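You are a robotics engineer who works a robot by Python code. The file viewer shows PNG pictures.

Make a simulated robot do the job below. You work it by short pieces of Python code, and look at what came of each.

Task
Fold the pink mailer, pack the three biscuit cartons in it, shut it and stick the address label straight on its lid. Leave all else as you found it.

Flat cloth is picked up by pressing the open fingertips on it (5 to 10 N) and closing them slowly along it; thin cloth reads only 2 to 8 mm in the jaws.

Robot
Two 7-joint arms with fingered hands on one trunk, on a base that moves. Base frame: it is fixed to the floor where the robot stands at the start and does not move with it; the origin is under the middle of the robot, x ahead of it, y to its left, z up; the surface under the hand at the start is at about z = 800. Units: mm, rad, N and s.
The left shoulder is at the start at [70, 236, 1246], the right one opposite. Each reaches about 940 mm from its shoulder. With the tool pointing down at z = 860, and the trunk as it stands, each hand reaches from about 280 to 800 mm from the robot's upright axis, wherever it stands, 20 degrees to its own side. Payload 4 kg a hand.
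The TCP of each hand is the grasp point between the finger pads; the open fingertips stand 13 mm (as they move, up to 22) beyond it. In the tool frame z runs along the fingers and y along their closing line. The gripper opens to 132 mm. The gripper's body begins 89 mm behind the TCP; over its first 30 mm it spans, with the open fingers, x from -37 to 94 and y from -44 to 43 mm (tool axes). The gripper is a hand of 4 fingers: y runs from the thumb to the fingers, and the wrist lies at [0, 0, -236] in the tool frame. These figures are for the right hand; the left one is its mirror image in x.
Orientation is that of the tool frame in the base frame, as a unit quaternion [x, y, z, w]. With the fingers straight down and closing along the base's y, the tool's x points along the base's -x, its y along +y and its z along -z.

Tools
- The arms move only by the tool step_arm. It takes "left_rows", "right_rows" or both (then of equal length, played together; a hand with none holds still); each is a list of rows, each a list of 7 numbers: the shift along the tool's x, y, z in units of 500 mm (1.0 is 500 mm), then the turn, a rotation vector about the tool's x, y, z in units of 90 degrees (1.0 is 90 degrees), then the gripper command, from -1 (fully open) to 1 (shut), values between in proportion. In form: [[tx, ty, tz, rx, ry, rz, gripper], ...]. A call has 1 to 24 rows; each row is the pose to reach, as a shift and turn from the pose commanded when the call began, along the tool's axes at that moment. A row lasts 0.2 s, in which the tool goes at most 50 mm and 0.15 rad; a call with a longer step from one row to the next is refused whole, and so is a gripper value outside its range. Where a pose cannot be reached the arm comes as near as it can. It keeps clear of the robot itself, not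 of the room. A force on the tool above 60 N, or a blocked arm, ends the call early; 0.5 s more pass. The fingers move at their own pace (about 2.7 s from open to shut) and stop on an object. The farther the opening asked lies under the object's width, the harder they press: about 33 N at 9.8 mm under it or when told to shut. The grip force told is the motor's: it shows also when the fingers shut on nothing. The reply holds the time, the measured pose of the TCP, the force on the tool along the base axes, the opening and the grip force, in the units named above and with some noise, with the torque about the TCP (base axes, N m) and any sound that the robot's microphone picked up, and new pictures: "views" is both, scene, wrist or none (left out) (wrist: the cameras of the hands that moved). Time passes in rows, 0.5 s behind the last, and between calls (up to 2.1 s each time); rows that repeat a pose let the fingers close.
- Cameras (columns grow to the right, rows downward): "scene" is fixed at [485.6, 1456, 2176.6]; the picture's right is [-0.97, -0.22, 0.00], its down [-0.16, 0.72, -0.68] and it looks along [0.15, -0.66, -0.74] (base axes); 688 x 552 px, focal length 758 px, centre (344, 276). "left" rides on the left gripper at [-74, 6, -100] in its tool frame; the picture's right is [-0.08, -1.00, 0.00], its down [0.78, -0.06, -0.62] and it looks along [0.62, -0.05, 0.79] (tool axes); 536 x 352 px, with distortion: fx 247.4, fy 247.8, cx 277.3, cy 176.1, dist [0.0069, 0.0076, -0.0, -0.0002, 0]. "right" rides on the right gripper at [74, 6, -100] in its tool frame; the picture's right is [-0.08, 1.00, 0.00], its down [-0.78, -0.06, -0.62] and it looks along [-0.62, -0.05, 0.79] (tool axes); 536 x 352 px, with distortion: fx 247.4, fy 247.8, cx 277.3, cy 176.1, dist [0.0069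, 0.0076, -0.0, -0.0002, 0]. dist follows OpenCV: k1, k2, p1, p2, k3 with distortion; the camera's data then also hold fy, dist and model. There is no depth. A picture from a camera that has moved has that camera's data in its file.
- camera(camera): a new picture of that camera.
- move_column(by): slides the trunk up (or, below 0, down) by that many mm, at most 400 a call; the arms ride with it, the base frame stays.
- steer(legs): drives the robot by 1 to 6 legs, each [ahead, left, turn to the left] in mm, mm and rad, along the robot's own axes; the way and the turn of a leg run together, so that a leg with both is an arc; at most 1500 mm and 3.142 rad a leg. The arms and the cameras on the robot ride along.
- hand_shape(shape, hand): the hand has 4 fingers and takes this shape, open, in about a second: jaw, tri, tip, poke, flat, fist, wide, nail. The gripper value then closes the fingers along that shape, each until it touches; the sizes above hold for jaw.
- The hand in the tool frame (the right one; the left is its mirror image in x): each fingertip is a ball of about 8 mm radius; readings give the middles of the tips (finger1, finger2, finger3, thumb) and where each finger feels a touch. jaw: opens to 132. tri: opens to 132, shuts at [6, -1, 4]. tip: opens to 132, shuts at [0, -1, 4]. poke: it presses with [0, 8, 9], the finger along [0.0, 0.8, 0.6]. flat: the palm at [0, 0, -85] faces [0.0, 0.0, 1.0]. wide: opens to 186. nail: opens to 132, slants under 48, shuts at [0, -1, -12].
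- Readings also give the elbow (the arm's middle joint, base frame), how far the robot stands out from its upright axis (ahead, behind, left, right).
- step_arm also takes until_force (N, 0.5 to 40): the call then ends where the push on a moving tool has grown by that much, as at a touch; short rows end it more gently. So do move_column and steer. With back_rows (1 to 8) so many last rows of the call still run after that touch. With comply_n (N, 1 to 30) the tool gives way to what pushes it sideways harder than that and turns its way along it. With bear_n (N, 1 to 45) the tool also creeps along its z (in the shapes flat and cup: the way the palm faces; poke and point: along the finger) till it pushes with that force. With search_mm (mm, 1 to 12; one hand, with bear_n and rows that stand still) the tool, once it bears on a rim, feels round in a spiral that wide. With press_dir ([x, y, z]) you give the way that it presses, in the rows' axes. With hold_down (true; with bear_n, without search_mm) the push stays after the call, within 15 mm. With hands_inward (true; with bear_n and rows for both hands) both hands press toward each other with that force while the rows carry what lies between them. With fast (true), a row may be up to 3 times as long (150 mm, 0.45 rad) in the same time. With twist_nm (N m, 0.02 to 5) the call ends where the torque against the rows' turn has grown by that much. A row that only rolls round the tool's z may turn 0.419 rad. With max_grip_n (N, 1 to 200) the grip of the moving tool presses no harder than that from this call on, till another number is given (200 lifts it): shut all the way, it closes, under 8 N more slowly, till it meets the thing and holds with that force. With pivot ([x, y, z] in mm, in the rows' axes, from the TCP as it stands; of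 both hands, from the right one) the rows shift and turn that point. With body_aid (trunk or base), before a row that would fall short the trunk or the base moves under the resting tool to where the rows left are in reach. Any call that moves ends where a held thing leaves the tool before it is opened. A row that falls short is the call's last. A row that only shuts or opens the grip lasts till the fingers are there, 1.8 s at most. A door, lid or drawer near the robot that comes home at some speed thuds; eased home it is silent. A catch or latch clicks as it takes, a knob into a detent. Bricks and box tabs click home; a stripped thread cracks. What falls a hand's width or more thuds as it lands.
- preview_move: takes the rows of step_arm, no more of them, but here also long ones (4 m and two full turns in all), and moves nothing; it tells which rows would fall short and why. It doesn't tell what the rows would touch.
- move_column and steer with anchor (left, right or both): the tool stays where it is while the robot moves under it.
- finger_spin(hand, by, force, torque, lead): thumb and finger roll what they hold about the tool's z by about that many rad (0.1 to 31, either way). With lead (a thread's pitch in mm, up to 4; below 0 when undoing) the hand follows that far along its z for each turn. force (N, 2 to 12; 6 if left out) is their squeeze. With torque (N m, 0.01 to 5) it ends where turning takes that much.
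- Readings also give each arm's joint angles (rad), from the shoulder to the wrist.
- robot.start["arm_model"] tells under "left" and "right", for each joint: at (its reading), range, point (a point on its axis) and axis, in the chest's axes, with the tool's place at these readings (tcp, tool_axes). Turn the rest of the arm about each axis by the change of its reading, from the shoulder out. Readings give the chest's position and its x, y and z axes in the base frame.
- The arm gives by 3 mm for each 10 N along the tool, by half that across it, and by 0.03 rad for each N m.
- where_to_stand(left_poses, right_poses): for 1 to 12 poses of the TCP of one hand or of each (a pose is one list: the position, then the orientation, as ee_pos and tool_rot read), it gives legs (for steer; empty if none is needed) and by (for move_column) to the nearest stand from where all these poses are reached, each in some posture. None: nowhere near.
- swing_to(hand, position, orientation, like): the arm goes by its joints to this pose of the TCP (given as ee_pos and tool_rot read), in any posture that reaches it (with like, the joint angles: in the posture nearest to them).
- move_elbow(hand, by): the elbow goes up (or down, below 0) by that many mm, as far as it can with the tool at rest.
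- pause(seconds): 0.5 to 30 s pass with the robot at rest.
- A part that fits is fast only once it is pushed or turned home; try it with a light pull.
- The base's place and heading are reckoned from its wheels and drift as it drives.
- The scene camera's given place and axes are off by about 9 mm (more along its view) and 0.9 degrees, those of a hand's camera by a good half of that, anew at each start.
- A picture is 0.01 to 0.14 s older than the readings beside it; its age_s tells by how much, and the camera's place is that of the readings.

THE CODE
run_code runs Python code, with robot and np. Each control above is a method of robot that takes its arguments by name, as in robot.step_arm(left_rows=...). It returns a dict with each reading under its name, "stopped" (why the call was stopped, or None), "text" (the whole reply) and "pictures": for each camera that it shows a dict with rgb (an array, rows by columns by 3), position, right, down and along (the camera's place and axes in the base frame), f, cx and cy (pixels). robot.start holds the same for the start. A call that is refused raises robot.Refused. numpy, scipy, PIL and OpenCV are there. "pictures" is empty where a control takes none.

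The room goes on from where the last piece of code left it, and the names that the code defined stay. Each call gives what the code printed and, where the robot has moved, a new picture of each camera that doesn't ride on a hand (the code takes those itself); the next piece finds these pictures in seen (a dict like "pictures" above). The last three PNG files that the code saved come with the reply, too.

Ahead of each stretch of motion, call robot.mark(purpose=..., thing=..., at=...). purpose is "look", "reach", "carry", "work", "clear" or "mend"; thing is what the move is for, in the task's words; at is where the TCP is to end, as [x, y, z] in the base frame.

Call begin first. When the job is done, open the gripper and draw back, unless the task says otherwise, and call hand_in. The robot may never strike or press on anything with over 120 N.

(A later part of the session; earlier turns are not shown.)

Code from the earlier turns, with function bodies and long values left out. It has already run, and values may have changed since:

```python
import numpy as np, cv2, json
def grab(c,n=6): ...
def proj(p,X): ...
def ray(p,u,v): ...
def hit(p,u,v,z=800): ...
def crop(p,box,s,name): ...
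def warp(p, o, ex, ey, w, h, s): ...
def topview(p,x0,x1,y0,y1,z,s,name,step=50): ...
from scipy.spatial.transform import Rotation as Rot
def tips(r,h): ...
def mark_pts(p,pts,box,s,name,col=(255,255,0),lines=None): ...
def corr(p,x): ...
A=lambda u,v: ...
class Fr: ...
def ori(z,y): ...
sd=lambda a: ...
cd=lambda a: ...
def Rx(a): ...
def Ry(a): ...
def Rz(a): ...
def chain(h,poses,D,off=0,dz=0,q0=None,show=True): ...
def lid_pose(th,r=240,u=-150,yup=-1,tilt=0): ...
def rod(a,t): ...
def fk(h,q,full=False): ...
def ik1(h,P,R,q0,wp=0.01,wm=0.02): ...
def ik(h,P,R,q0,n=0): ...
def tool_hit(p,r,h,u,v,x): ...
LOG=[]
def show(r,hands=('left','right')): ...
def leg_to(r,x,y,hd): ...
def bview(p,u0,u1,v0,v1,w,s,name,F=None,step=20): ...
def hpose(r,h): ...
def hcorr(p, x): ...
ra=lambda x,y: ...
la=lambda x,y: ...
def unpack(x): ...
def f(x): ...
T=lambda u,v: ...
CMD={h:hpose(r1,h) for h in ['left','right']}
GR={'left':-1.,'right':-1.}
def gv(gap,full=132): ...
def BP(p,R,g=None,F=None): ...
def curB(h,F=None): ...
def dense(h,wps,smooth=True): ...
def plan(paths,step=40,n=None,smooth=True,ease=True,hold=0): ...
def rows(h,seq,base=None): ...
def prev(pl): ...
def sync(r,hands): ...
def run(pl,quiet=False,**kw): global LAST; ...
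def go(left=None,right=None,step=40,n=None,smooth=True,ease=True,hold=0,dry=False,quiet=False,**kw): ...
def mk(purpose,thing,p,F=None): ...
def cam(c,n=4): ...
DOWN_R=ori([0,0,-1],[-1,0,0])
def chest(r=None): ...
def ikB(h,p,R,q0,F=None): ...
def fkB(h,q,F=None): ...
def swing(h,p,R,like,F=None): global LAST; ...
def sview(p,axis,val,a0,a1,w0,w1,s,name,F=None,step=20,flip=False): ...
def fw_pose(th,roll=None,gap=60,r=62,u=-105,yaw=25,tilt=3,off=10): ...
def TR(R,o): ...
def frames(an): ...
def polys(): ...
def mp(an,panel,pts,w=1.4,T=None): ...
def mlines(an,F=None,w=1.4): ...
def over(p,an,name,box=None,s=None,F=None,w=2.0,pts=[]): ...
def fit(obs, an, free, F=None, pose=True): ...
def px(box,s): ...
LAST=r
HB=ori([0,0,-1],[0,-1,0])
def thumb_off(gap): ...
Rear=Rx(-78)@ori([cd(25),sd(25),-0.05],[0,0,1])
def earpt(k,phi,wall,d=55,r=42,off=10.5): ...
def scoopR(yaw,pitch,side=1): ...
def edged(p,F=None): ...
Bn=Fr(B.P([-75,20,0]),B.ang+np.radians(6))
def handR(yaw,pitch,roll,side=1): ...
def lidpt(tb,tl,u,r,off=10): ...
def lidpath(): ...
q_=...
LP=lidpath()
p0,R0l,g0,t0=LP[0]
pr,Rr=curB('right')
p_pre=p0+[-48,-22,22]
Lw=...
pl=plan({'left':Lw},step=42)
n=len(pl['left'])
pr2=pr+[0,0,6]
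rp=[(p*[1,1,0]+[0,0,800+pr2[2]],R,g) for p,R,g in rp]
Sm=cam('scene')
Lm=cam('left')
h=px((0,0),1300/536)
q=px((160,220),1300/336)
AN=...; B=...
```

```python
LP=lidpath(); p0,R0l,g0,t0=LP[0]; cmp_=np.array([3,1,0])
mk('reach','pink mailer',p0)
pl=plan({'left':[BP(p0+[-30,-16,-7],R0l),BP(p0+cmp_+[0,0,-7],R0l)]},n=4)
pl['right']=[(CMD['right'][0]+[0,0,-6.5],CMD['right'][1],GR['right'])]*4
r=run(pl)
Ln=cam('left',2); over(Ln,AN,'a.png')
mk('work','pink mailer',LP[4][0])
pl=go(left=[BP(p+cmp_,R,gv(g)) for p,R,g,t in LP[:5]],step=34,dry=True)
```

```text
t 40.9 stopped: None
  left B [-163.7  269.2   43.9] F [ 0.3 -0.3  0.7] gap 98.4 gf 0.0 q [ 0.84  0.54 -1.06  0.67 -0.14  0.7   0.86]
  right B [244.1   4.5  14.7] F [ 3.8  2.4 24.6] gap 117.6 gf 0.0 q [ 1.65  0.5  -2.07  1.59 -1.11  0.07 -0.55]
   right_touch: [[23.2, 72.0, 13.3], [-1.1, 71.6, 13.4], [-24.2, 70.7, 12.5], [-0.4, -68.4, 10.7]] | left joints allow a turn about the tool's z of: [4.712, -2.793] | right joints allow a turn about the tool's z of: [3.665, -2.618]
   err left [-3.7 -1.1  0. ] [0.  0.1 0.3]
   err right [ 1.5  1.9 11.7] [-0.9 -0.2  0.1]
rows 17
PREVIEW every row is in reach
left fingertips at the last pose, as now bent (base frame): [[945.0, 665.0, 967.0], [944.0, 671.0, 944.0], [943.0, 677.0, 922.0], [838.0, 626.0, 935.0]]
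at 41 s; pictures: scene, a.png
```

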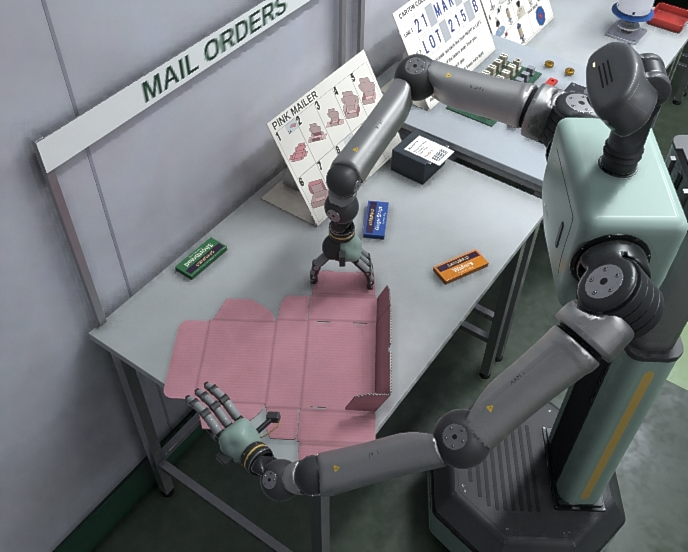

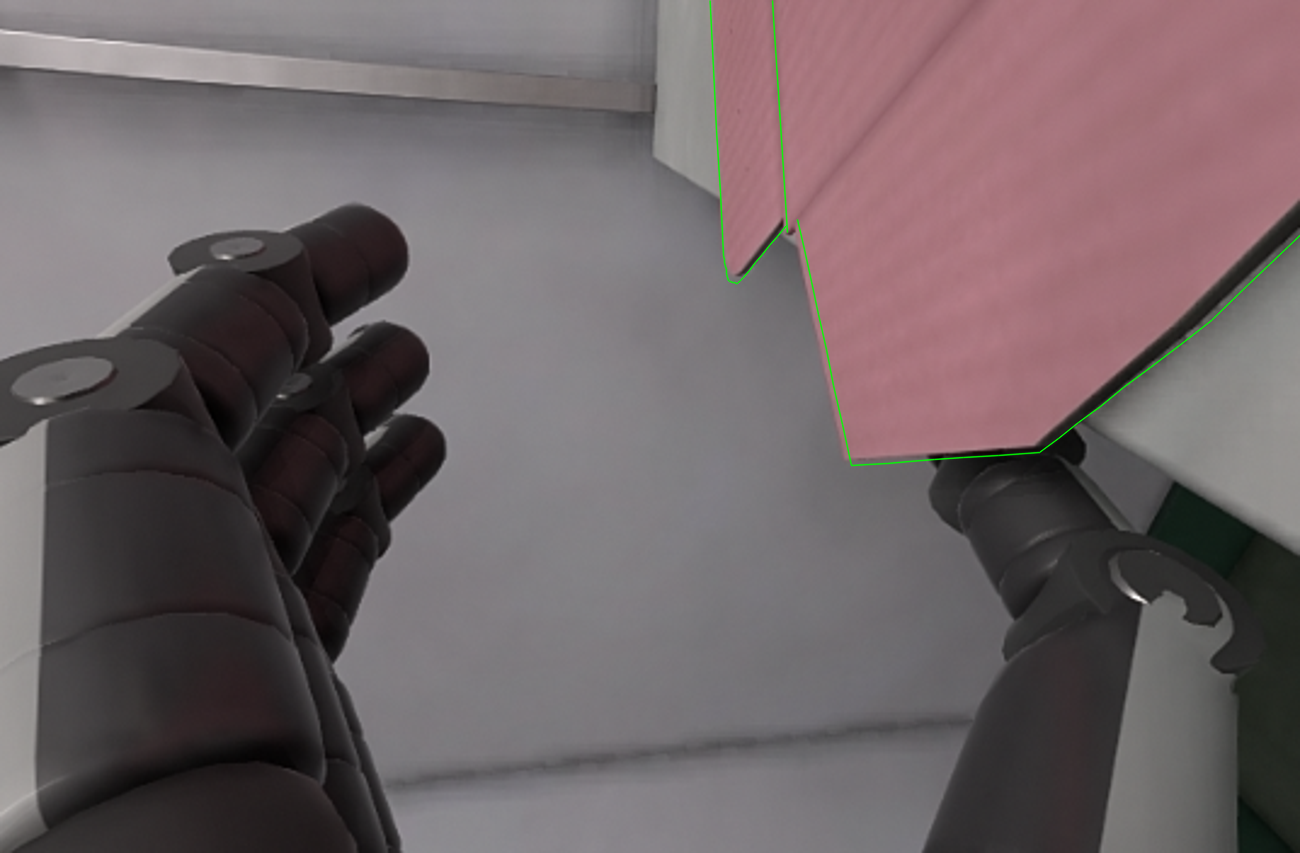

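```python
def lidpath():
    K=[(0,0,-166,187,46,8,0,100),(4,1,-164,187,45,8,0,104),(12,4,-153,186,41,8,3,112),(26,10,-143,180,34,10,28,126),(42,16,-130,168,25,12,62,132),(58,18,-116,146,14,15,85,132),(75,18,-106,122,6,18,85,132),(95,19,-102,108,2,20,85,132),(115,19,-100,102,0,20,83,132),(133,20,-100,100,0,20,80,132)]
    return [(lidpt(tb,tl,u,r)-handR(y,p,ro)@thumb_off(g),handR(y,p,ro),g,lidpt(tb,tl,u,r)) for tb,tl,u,r,y,p,ro,g in K]
LP=lidpath(); mk('work','pink mailer',LP[5][0])
pl=go(left=[BP(p+cmp_,R,gv(g)) for p,R,g,t in LP[:6]],step=34,dry=True); r=run(pl)
So=cam('scene'); Lo=cam('left',2); an=dict(AN,b=58,lid=18)
over(So,an,'c.png',(160,200,460,500)); over(Lo,an,'a.png')
```

```text
rows 17
PREVIEW every row is in reach
left fingertips at the last pose, as now bent (base frame): [[945.0, 659.0, 965.0], [945.0, 665.0, 943.0], [944.0, 671.0, 920.0], [838.0, 620.0, 933.0]]
t 45.5 stopped: None
  left B [-137.5  218.8  138.4] F [0.4 0.  1.1] gap 131.5 gf 0.0 q [ 1.27  0.43 -1.6   0.3  -0.66  1.32  2.11]
  right B [242.2   4.2  13.2] F [ 2.8  2.4 23.3] gap 118.4 gf 0.1 q [ 1.65  0.5  -2.07  1.59 -1.11  0.07 -0.55]
   right_touch: [[22.9, 71.6, 12.3], [0.3, 72.8, 13.0], [-23.3, 72.6, 12.7], [-0.1, -69.1, 10.4]] | left joints allow a turn about the tool's z of: [6.283, -0.873]
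   err left [-4.2 -0.1 -0.6] [-0.   0.2  0.4]
at 46 s; pictures: scene, c.png, a.png
```

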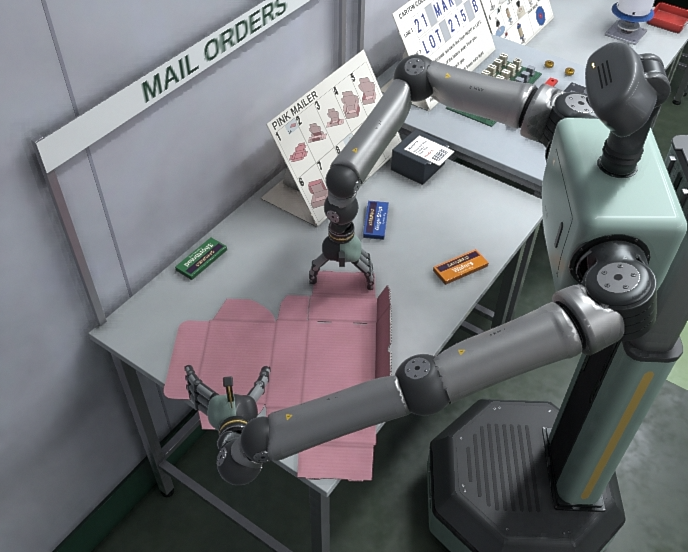

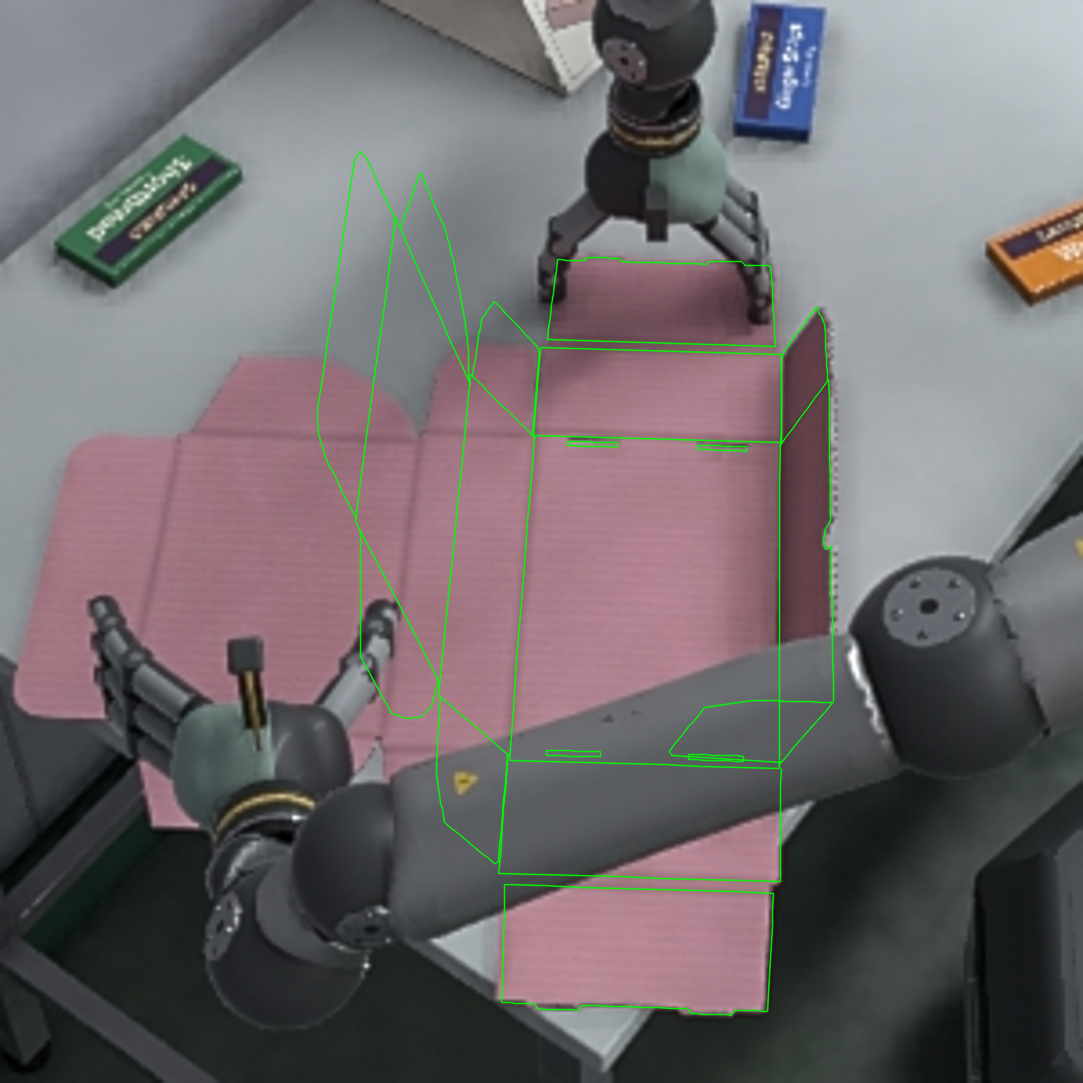

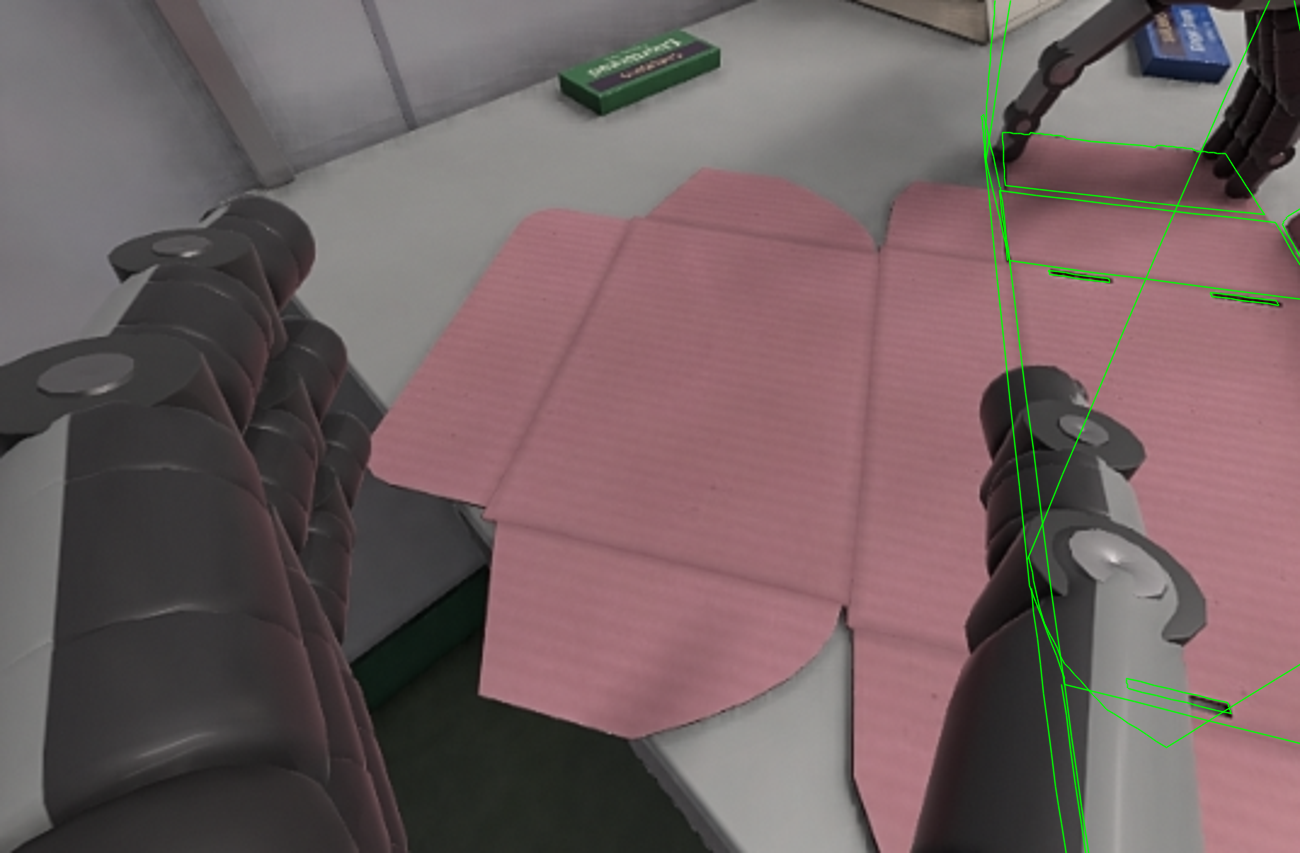

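```python
print(LOG[-1][-600:])
h=px((0,0),1300/536)
obs=[(Lo,'wL',(-177.3,277.7),h(479,695)),(Lo,'wL',(-177.3,222.7),h(634,739)),(Lo,'wL',(-111.5,299),h(498,521)),(Lo,'lid',(-111.5,152.8),h(846,605)),(Lo,'wR',(177.3,277.7),h(700,169)),(Lo,'lid',(111.5,152.8),h(879,250)),(Lo,'base',(116.4,57.8),h(1050,272)),(Lo,'base',(116.4,-57.8),h(1280,302)),(Lo,'base',(-116.4,25.8),h(1230,711)),(Lo,'tuck',(-109.5,307.4),h(488,505))]
B3,a=fit(obs,dict(AN,b=0,lid=0,wL=0),['wL','b','lid'])
over(Lo,a,'a.png',F=B3)
```

```text
[23.0, 68.0, 4.5], [0.7, 67.7, 5.4], [-22.9, 66.7, 4.9], [-0.7, -70.1, 3.5]]
right_touch: [[22.9, 71.6, 12.3], [0.3, 72.8, 13.0], [-23.3, 72.6, 12.7], [-0.1, -69.1, 10.4]]
right_joint angles: [1.648, 0.496, -2.073, 1.592, -1.11, 0.07, -0.545]
right_elbow: [633.0, 10.5, 1256.2]
left joints allow a turn about the tool's z of: [6.283, -0.873]
trunk travel left (down, up): [-725.0, 215.0]
robot x, y, heading: [188.9, 311.8, 0.176]
stands out: [836.0, 288.0, 480.0, 458.0]
chest position: [190.8, 313.7, 1245.8]
chest axes: [[0.9847, 0.1743, -0.003], [-0.1743, 0.9847, -0.0008], [0.0028, 0.0013, 1.0]]
res [ 0.6 -0.1 -1.4 -0.3  1.6 -0.8  2.7  0.4  1.  -1.8  0.7  1.6 -0.5  0.4
 -0.9  1.  -1.9 -0.4 -1.   2.3]
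shift [-1.2  0.7  0. ] turn -0.33 {'wL': 0.5, 'b': 0.1, 'lid': 1.3}
at 46 s; pictures: a.png
```

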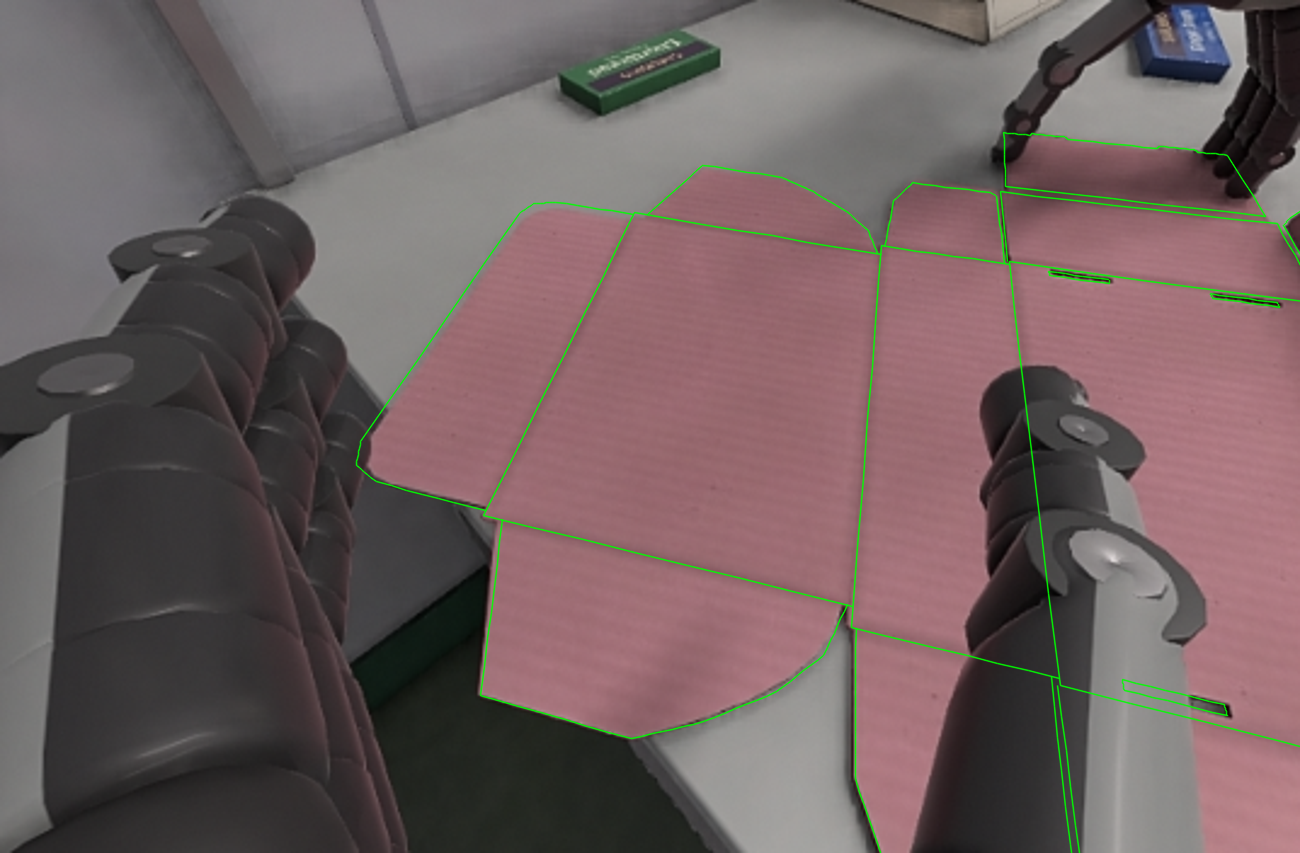

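```python
B=Fr((B.c+B3.c)/2,(B.ang+B3.ang)/2)
HA=Ry(4.0)@ori([0,sd(25),-cd(25)],[-1,0,0])
f1=np.array([23,74,5.]); th=np.array([0,-76,4.])
pA=np.array([-42,-58,2.8+8])-HA@f1; print(pA,pA+HA@th,pA+HA@[94,6,-89])
LP=lidpath(); p0,R0l,g0,t0=LP[0]
mk('mend','pink mailer',p0)
Rw=[BP([242,2,45],HB,gv(122)),BP([150,-5,115],Rz(45)@DOWN_R,gv(132)),BP(pA+[10,18,75],Rx(-10)@HA),BP(pA+[0,2,14],HA)]
Lw=[BP([-190,225,110],handR(32,12,35),gv(112)),BP(p0+[-46,-20,22],R0l,gv(100)),BP(p0+[-30,-16,-7],R0l),BP(p0+cmp_+[0,0,-7],R0l)]
pl=go(left=Lw,right=Rw,step=42,dry=True)
for p,R,g in pl['left'][::2]: print(B.inv(p+R@thumb_off((1-g)*66)).round(),end=' ')
print()
for p,R,g in pl['right'][::2]: print(B.inv(p+R@f1).round(),B.inv(p+R@th).round(),B.inv(p+R@[94,6,-89]).round())
```

```text
[ 32.81389217 -39.26801221  19.85506333] [108.37587665 -37.57753916  10.93717106] [  29.6840084  -162.07396948   61.10916234]
rows 17
PREVIEW every row is in reach
left fingertips at the last pose, as now bent (base frame): [[937.0, 655.0, 916.0], [950.0, 674.0, 916.0], [962.0, 693.0, 917.0], [932.0, 686.0, 769.0]]
right fingertips at the last pose, as now bent (base frame): [[639.0, 497.0, 825.0], [660.0, 500.0, 834.0], [681.0, 502.0, 844.0], [684.0, 365.0, 827.0]]
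[-117.  147.  127.] [-134.  155.  107.] [-150.  166.   88.] [-165.  178.   70.] [-179.  192.   54.] [-194.  210.   41.] [-207.  231.   27.] [-205.  248.   -5.] [-163.  267.  -16.] 
[268. -71.  18.] [240.  79.  19.] [337.  -0. 112.]
[241. -77.  67.] [246.  75.  68.] [323. -22. 161.]
[192. -78.  94.] [233.  68.  95.] [285. -46. 188.]
[137. -76. 108.] [212.  56. 109.] [235. -67. 202.]
[ 88. -70. 108.] [192.  40. 111.] [187. -88. 199.]
[ 38. -59. 104.] [165.  23. 107.] [ 134. -106.  188.]
[ -6. -48.  98.] [137.   2.  98.] [  80. -121.  173.]
[-34. -43.  85.] [117. -23.  82.] [  38. -138.  150.]
[-42. -56.  25.] [108. -36.  25.] [  30. -160.   75.]
at 46 s; pictures: scene
```

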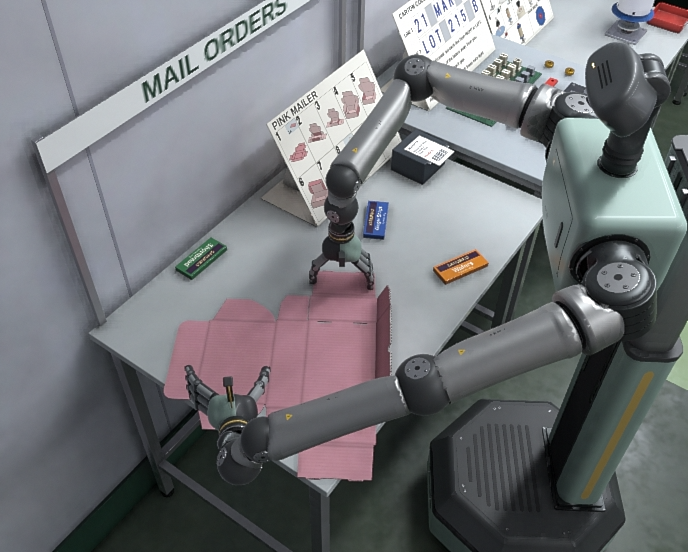

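```python
r=run(pl,quiet=True)
r=go(right=[BP(pA+[0,0,-8],HA)],n=3)
def lidpath():
    K=[(0,0,-166,187,46,8,0,100),(4,1,-164,187,45,8,0,104),(12,4,-153,186,41,8,3,112),(24,10,-142,182,35,10,24,126),(40,15,-126,178,27,12,58,132),(57,19,-108,166,16,14,84,132),(75,18,-100,132,7,17,85,132),(95,8,-100,88,2,20,85,132),(114,0,-100,64,0,20,83,132),(130,0,-100,62,0,20,80,132)]
    out=[]
    for tb,tl,u,r,y,p,ro,g in K:
        t=lidpt(tb,tl if r>74 else 0,u,r); R=handR(y,p,ro); out.append((t-R@thumb_off(g),R,g,t))
    return out
LP=lidpath(); mk('work','pink mailer',LP[3][0])
r=go(left=[BP(p+cmp_,R,gv(g)) for p,R,g,t in LP[:4]],step=28)
Sp=cam('scene'); Lp=cam('left',2); an=dict(AN,b=24,lid=8,wL=15)
over(Sp,an,'c.png',(160,200,460,500)); over(Lp,an,'a.png')
```

```text
t 51.1 stopped: None
  left B [-163.8  269.7   44.6] F [-0.3  0.3  0.2] gap 99.1 gf 0.0 q [ 0.83  0.52 -1.    0.64 -0.23  0.71  0.77]
  right B [ 33.3 -38.   19.6] F [-1.1  0.7 18.5] gap 132.0 gf 0.0 q [ 1.55  0.09 -2.    1.81 -1.16 -0.56  1.71]
   right_touch: [[27.2, 79.9, 10.5], -, -, [5.8, -86.5, 9.4]] | right joints allow a turn about the tool's z of: [1.396, -5.061]
   err right [0.5 1.3 7.7] [ 0.1 -0.3  0.1]
t 53.2 stopped: None
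  left B [-153.9  271.2  149. ] F [-1.7 -0.2 -2.5] gap 125.4 gf 0.0 q [ 1.02  0.61 -0.98  0.72 -0.61  0.73  1.09]
  right B [ 35.4 -37.9  18.4] F [ 1.9 -0.2 19.1] gap 132.0 gf 0.0 q [ 1.55  0.08 -1.99  1.81 -1.16 -0.56  1.72]
   left_touch: [-, -, -, [-7.1, -70.7, 3.9]] | right_touch: [[27.7, 80.4, 10.8], -, -, [5.4, -84.9, 10.1]] | left joints allow a turn about the tool's z of: [5.585, -2.443]
   err left [-4.2 -0.2 -0.6] [0.4 0.3 0.1]
at 53 s; pictures: scene, c.png, a.png
```

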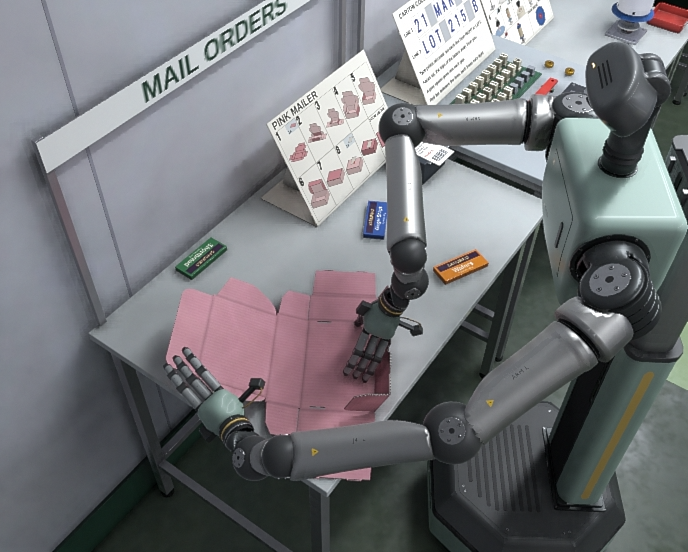

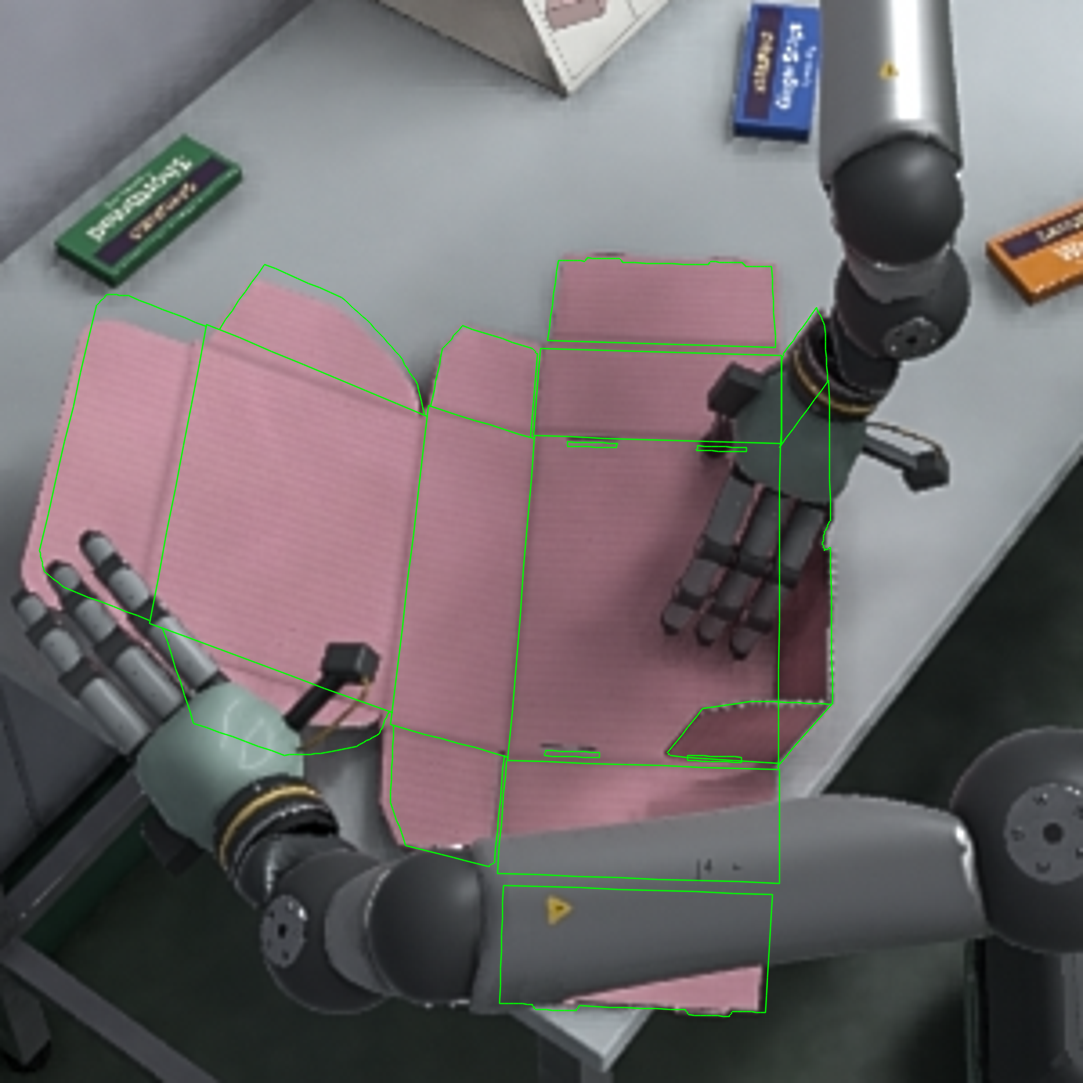

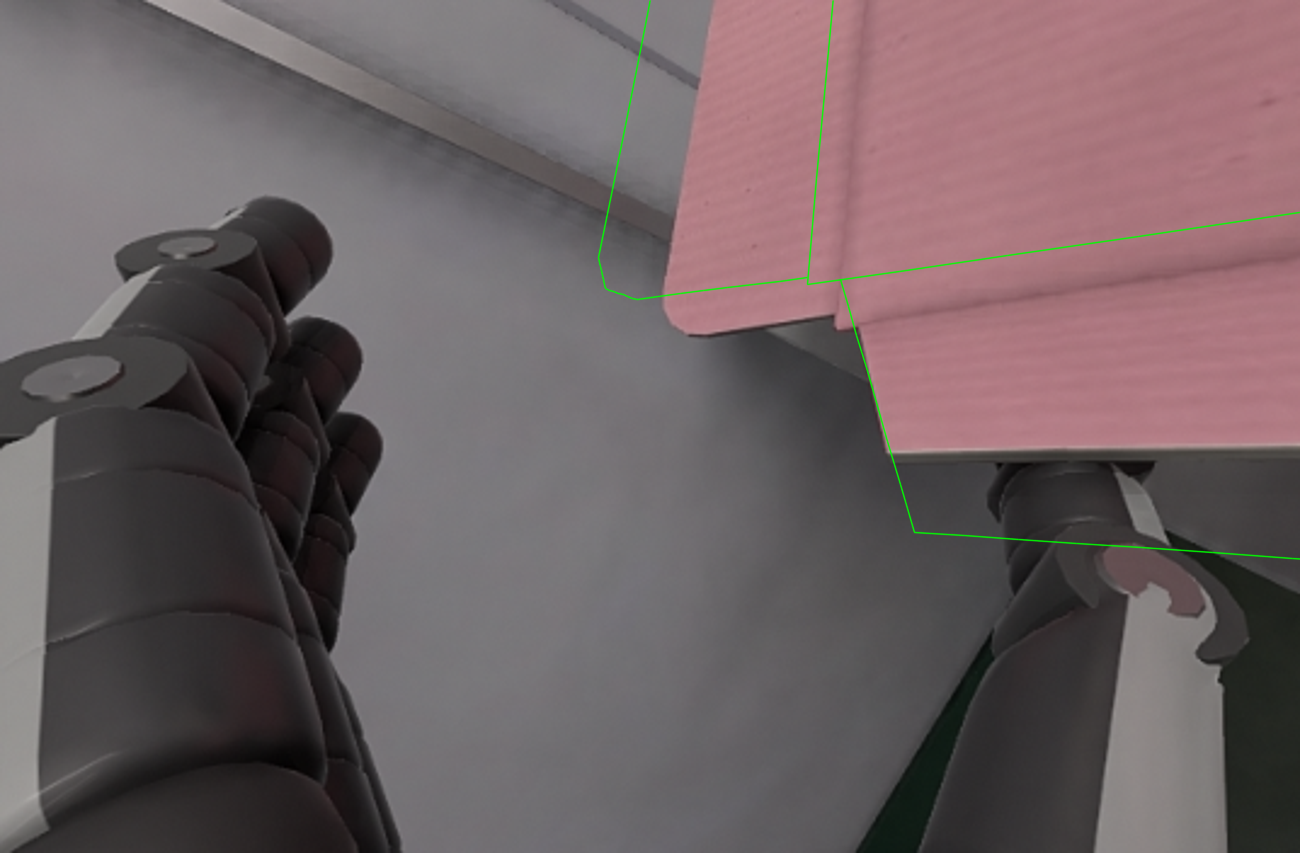

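```python
h=px((0,0),1300/536); q=px((160,200),1083/300)
obs=[(Lp,'wL',(-177.3,277.7),h(889,456)),(Lp,'wL',(-111.5,299),h(859,325)),(Lp,'lid',(-111.5,307.4),h(837,329)),(Lp,'tuck',(-95,376),h(668,322)),(Sp,'wR',(177.3,277.7),q(259,278)),(Sp,'lid',(111.5,152.8),q(421,414)),(Sp,'lid',(111.5,307.4),q(196,343)),(Sp,'ebL',(-194.3,136),q(398,843)),(Sp,'iR',(276.9,72.8),q(558,257)),(Sp,'iL',(-276.9,-72.8),q(760,1008)),(Sp,'base',(-116.4,25.8),q(595,748)),(Sp,'f',(-119.8,-152.8),q(832,700))]
B,a=fit(obs,dict(AN,b=22,lid=8,wL=35),['wL','b','lid','f'])
over(Lp,a,'a.png'); print(B.inv(tips(LAST,'left')).round())
T_=frames(a); tp=B.inv(tips(LAST,'left')[3])
for k in ['wL','lid']: print(k,(np.linalg.inv(T_[k])@np.r_[tp,1]).round(1))
```

```text
res [-1.8  0.5  3.4 -1.2  0.7 -0.4 -1.4 -1.6 -2.9  1.3  0.2  1.  -2.1  1.1
  0.4  0.5 -0.6  0.3  0.2  0.4  0.1  1.2 -0.1  0.4]
shift [1.3 1.8 0. ] turn -0.07 {'wL': 38.3, 'b': 20.3, 'lid': 3.2, 'f': 65.7}
[[-145.  286.  221.]
 [-159.  302.  212.]
 [-172.  317.  203.]
 [-146.  240.   81.]]
wL [-146.4  259.    -9.3    1. ]
lid [-145.6  259.    14.6    1. ]
at 53 s; pictures: a.png
```

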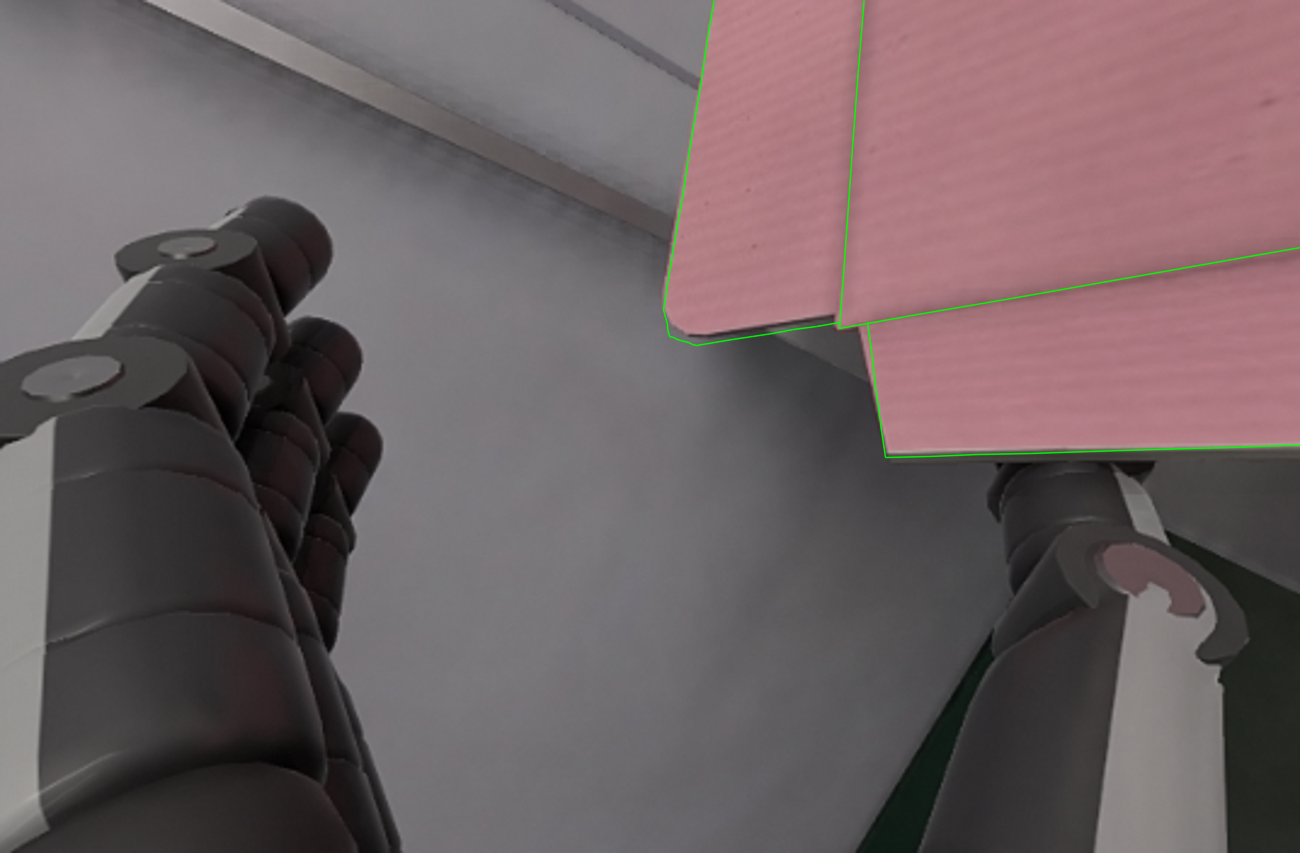

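```python
AN['f']=66
K=[(dict(b=19,lid=3,wL=26),'wL',-131,232,32,10,24),(dict(b=18,lid=3,wL=8),'wL',-114,206,30,10,24),(dict(b=19,lid=3),'lid',-97,200,28,10,26)]
Wl=[]
for an,pan,u_,v_,y,p,ro in K:
    t=mp(an,pan,[(u_,v_,-9.)])[0]; R=handR(y,p,ro); print(t.round()); Wl.append(BP(t-R@thumb_off(128)+cmp_,R,gv(128)))
mk('work','pink mailer',B.inv(Wl[-1][0]))
r=go(left=Wl,step=16,dry=True); r=run(r)
Sp=cam('scene'); Lp=cam('left',2); an=dict(AN,b=19,lid=3,wL=3)
over(Sp,an,'c.png',(160,200,460,500)); over(Lp,an,'a.png')
```

```text
[-134.  223.   54.]
[-115.  202.   34.]
[-97. 196.  33.]
rows 7
PREVIEW every row is in reach
left fingertips at the last pose, as now bent (base frame): [[929.0, 610.0, 971.0], [944.0, 624.0, 961.0], [959.0, 638.0, 951.0], [879.0, 604.0, 833.0]]
t 55.2 stopped: None
  left B [-108.5  229.4   97.4] F [-4.8  2.9 -2. ] gap 127.5 gf 0.0 q [ 0.97  0.56 -1.04  0.71 -0.63  0.81  1.03]
  right B [ 34.1 -39.4  18.7] F [ 1.4 -0.1 19.2] gap 132.0 gf 0.2 q [ 1.55  0.08 -1.99  1.81 -1.17 -0.56  1.73]
   left_touch: [-, -, -, [-8.9, -49.7, -52.2]] | right_touch: [[26.9, 79.8, 10.8], -, -, [5.0, -84.8, 10.2]] | left joints allow a turn about the tool's z of: [5.585, -2.443]
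   err left [-6.1  0.  -1.8] [ 0.4  0.7 -0.2]
at 55 s; pictures: scene, c.png, a.png
```

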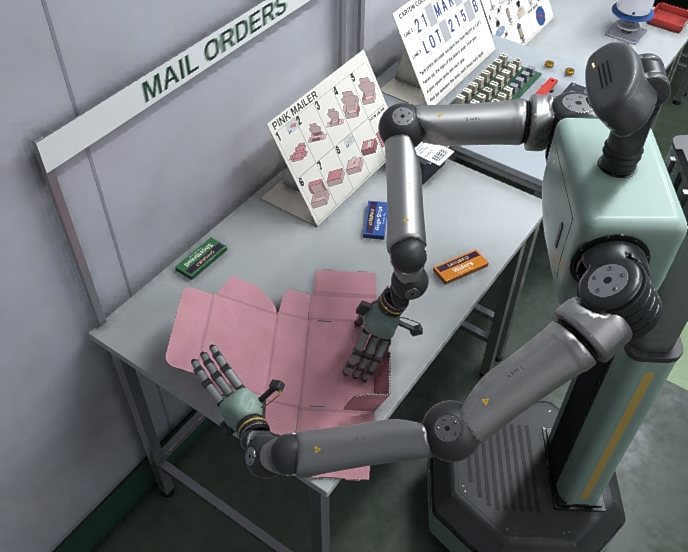

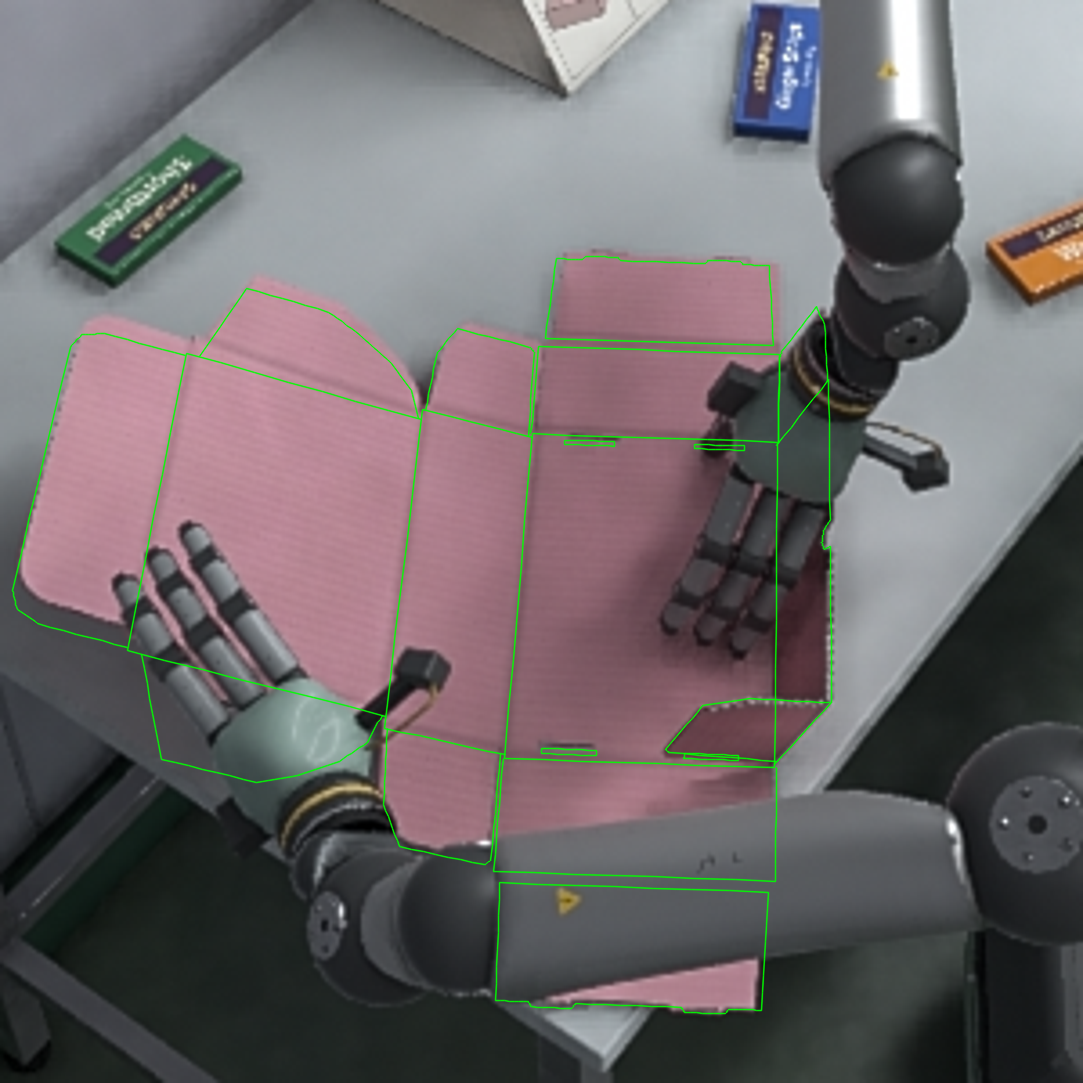

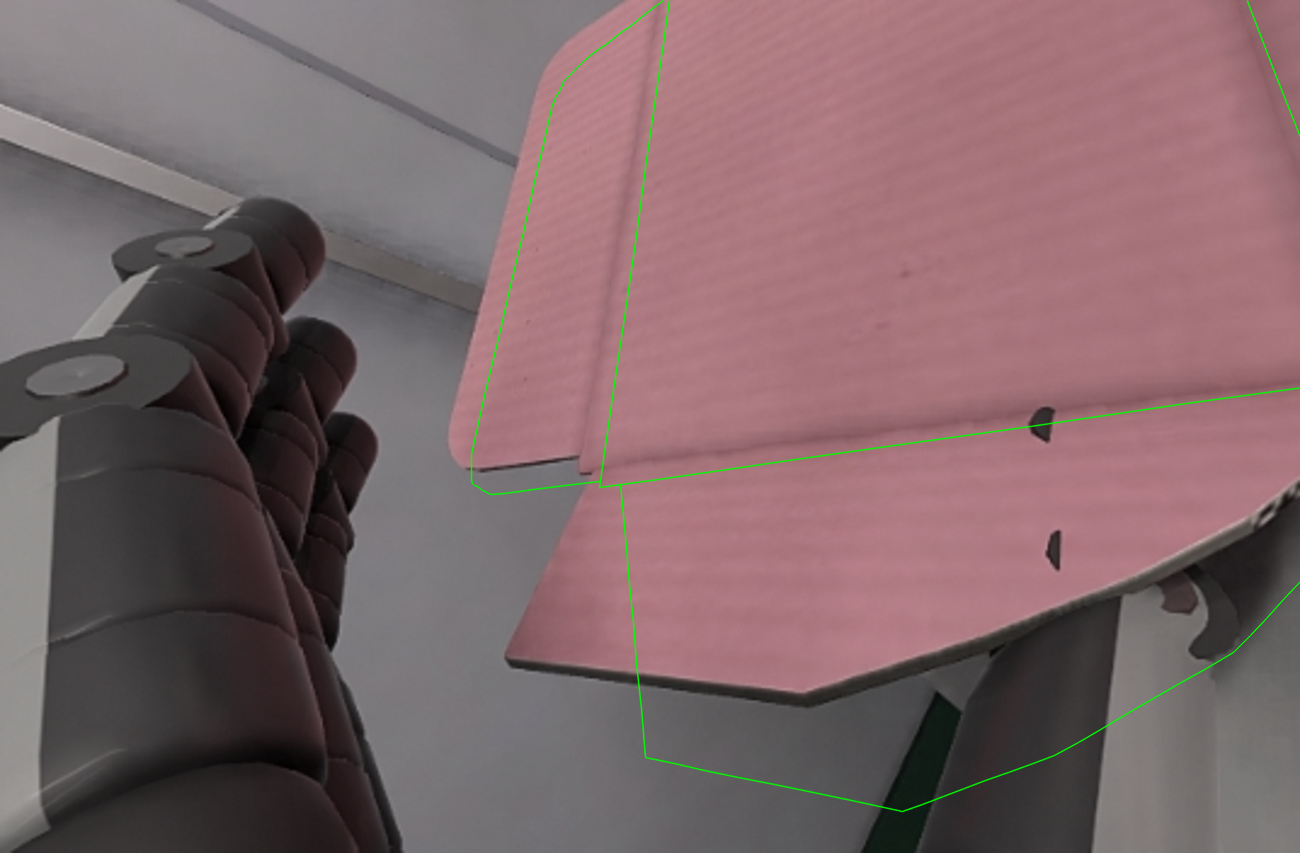

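```python
def lp(tb,tl,u,r,y,p,ro,g=132,off=10):
    t=lidpt(tb,tl if r>74 else 0,u,r,off); R=handR(y,p,ro); return BP(t-R@thumb_off(g)+cmp_,R,gv(g))
Wl=[lp(29,4,-103,124,26,4,38),lp(42,8,-102,134,22,6,62),lp(57,11,-100,134,14,11,84),lp(75,11,-99,118,7,16,85)]
mk('work','pink mailer',B.inv(Wl[-1][0]))
pl=go(left=Wl,step=28,dry=True); r=run(pl)
Sp=cam('scene'); Lp=cam('left',2); an=dict(AN,b=75,lid=11)
over(Sp,an,'c.png',(200,180,460,480)); over(Lp,an,'a.png')
```

```text
rows 16
PREVIEW every row is in reach
left fingertips at the last pose, as now bent (base frame): [[937.0, 623.0, 950.0], [937.0, 630.0, 928.0], [938.0, 637.0, 906.0], [796.0, 590.0, 916.0]]
t 59.1 stopped: None
  left B [-111.8  185.7  122. ] F [0.4 1.6 0.9] gap 130.6 gf 0.1 q [ 1.26  0.56 -1.75  0.64 -0.18  1.26  2.5 ]
  right B [ 31.9 -40.   19.6] F [-0.1 -0.9 17.5] gap 130.9 gf 0.1 q [ 1.55  0.09 -1.99  1.82 -1.14 -0.56  1.7 ]
   left_touch: [-, -, -, [-5.9, -83.0, 2.8]] | right_touch: [[27.2, 78.5, 12.3], -, -, [3.3, -74.4, 11.0]] | left joints allow a turn about the tool's z of: [6.283, -0.873]
   err left [-4.6 -1.  -1.5] [0.  0.1 0.4]
at 59 s; pictures: scene, c.png, a.png
```

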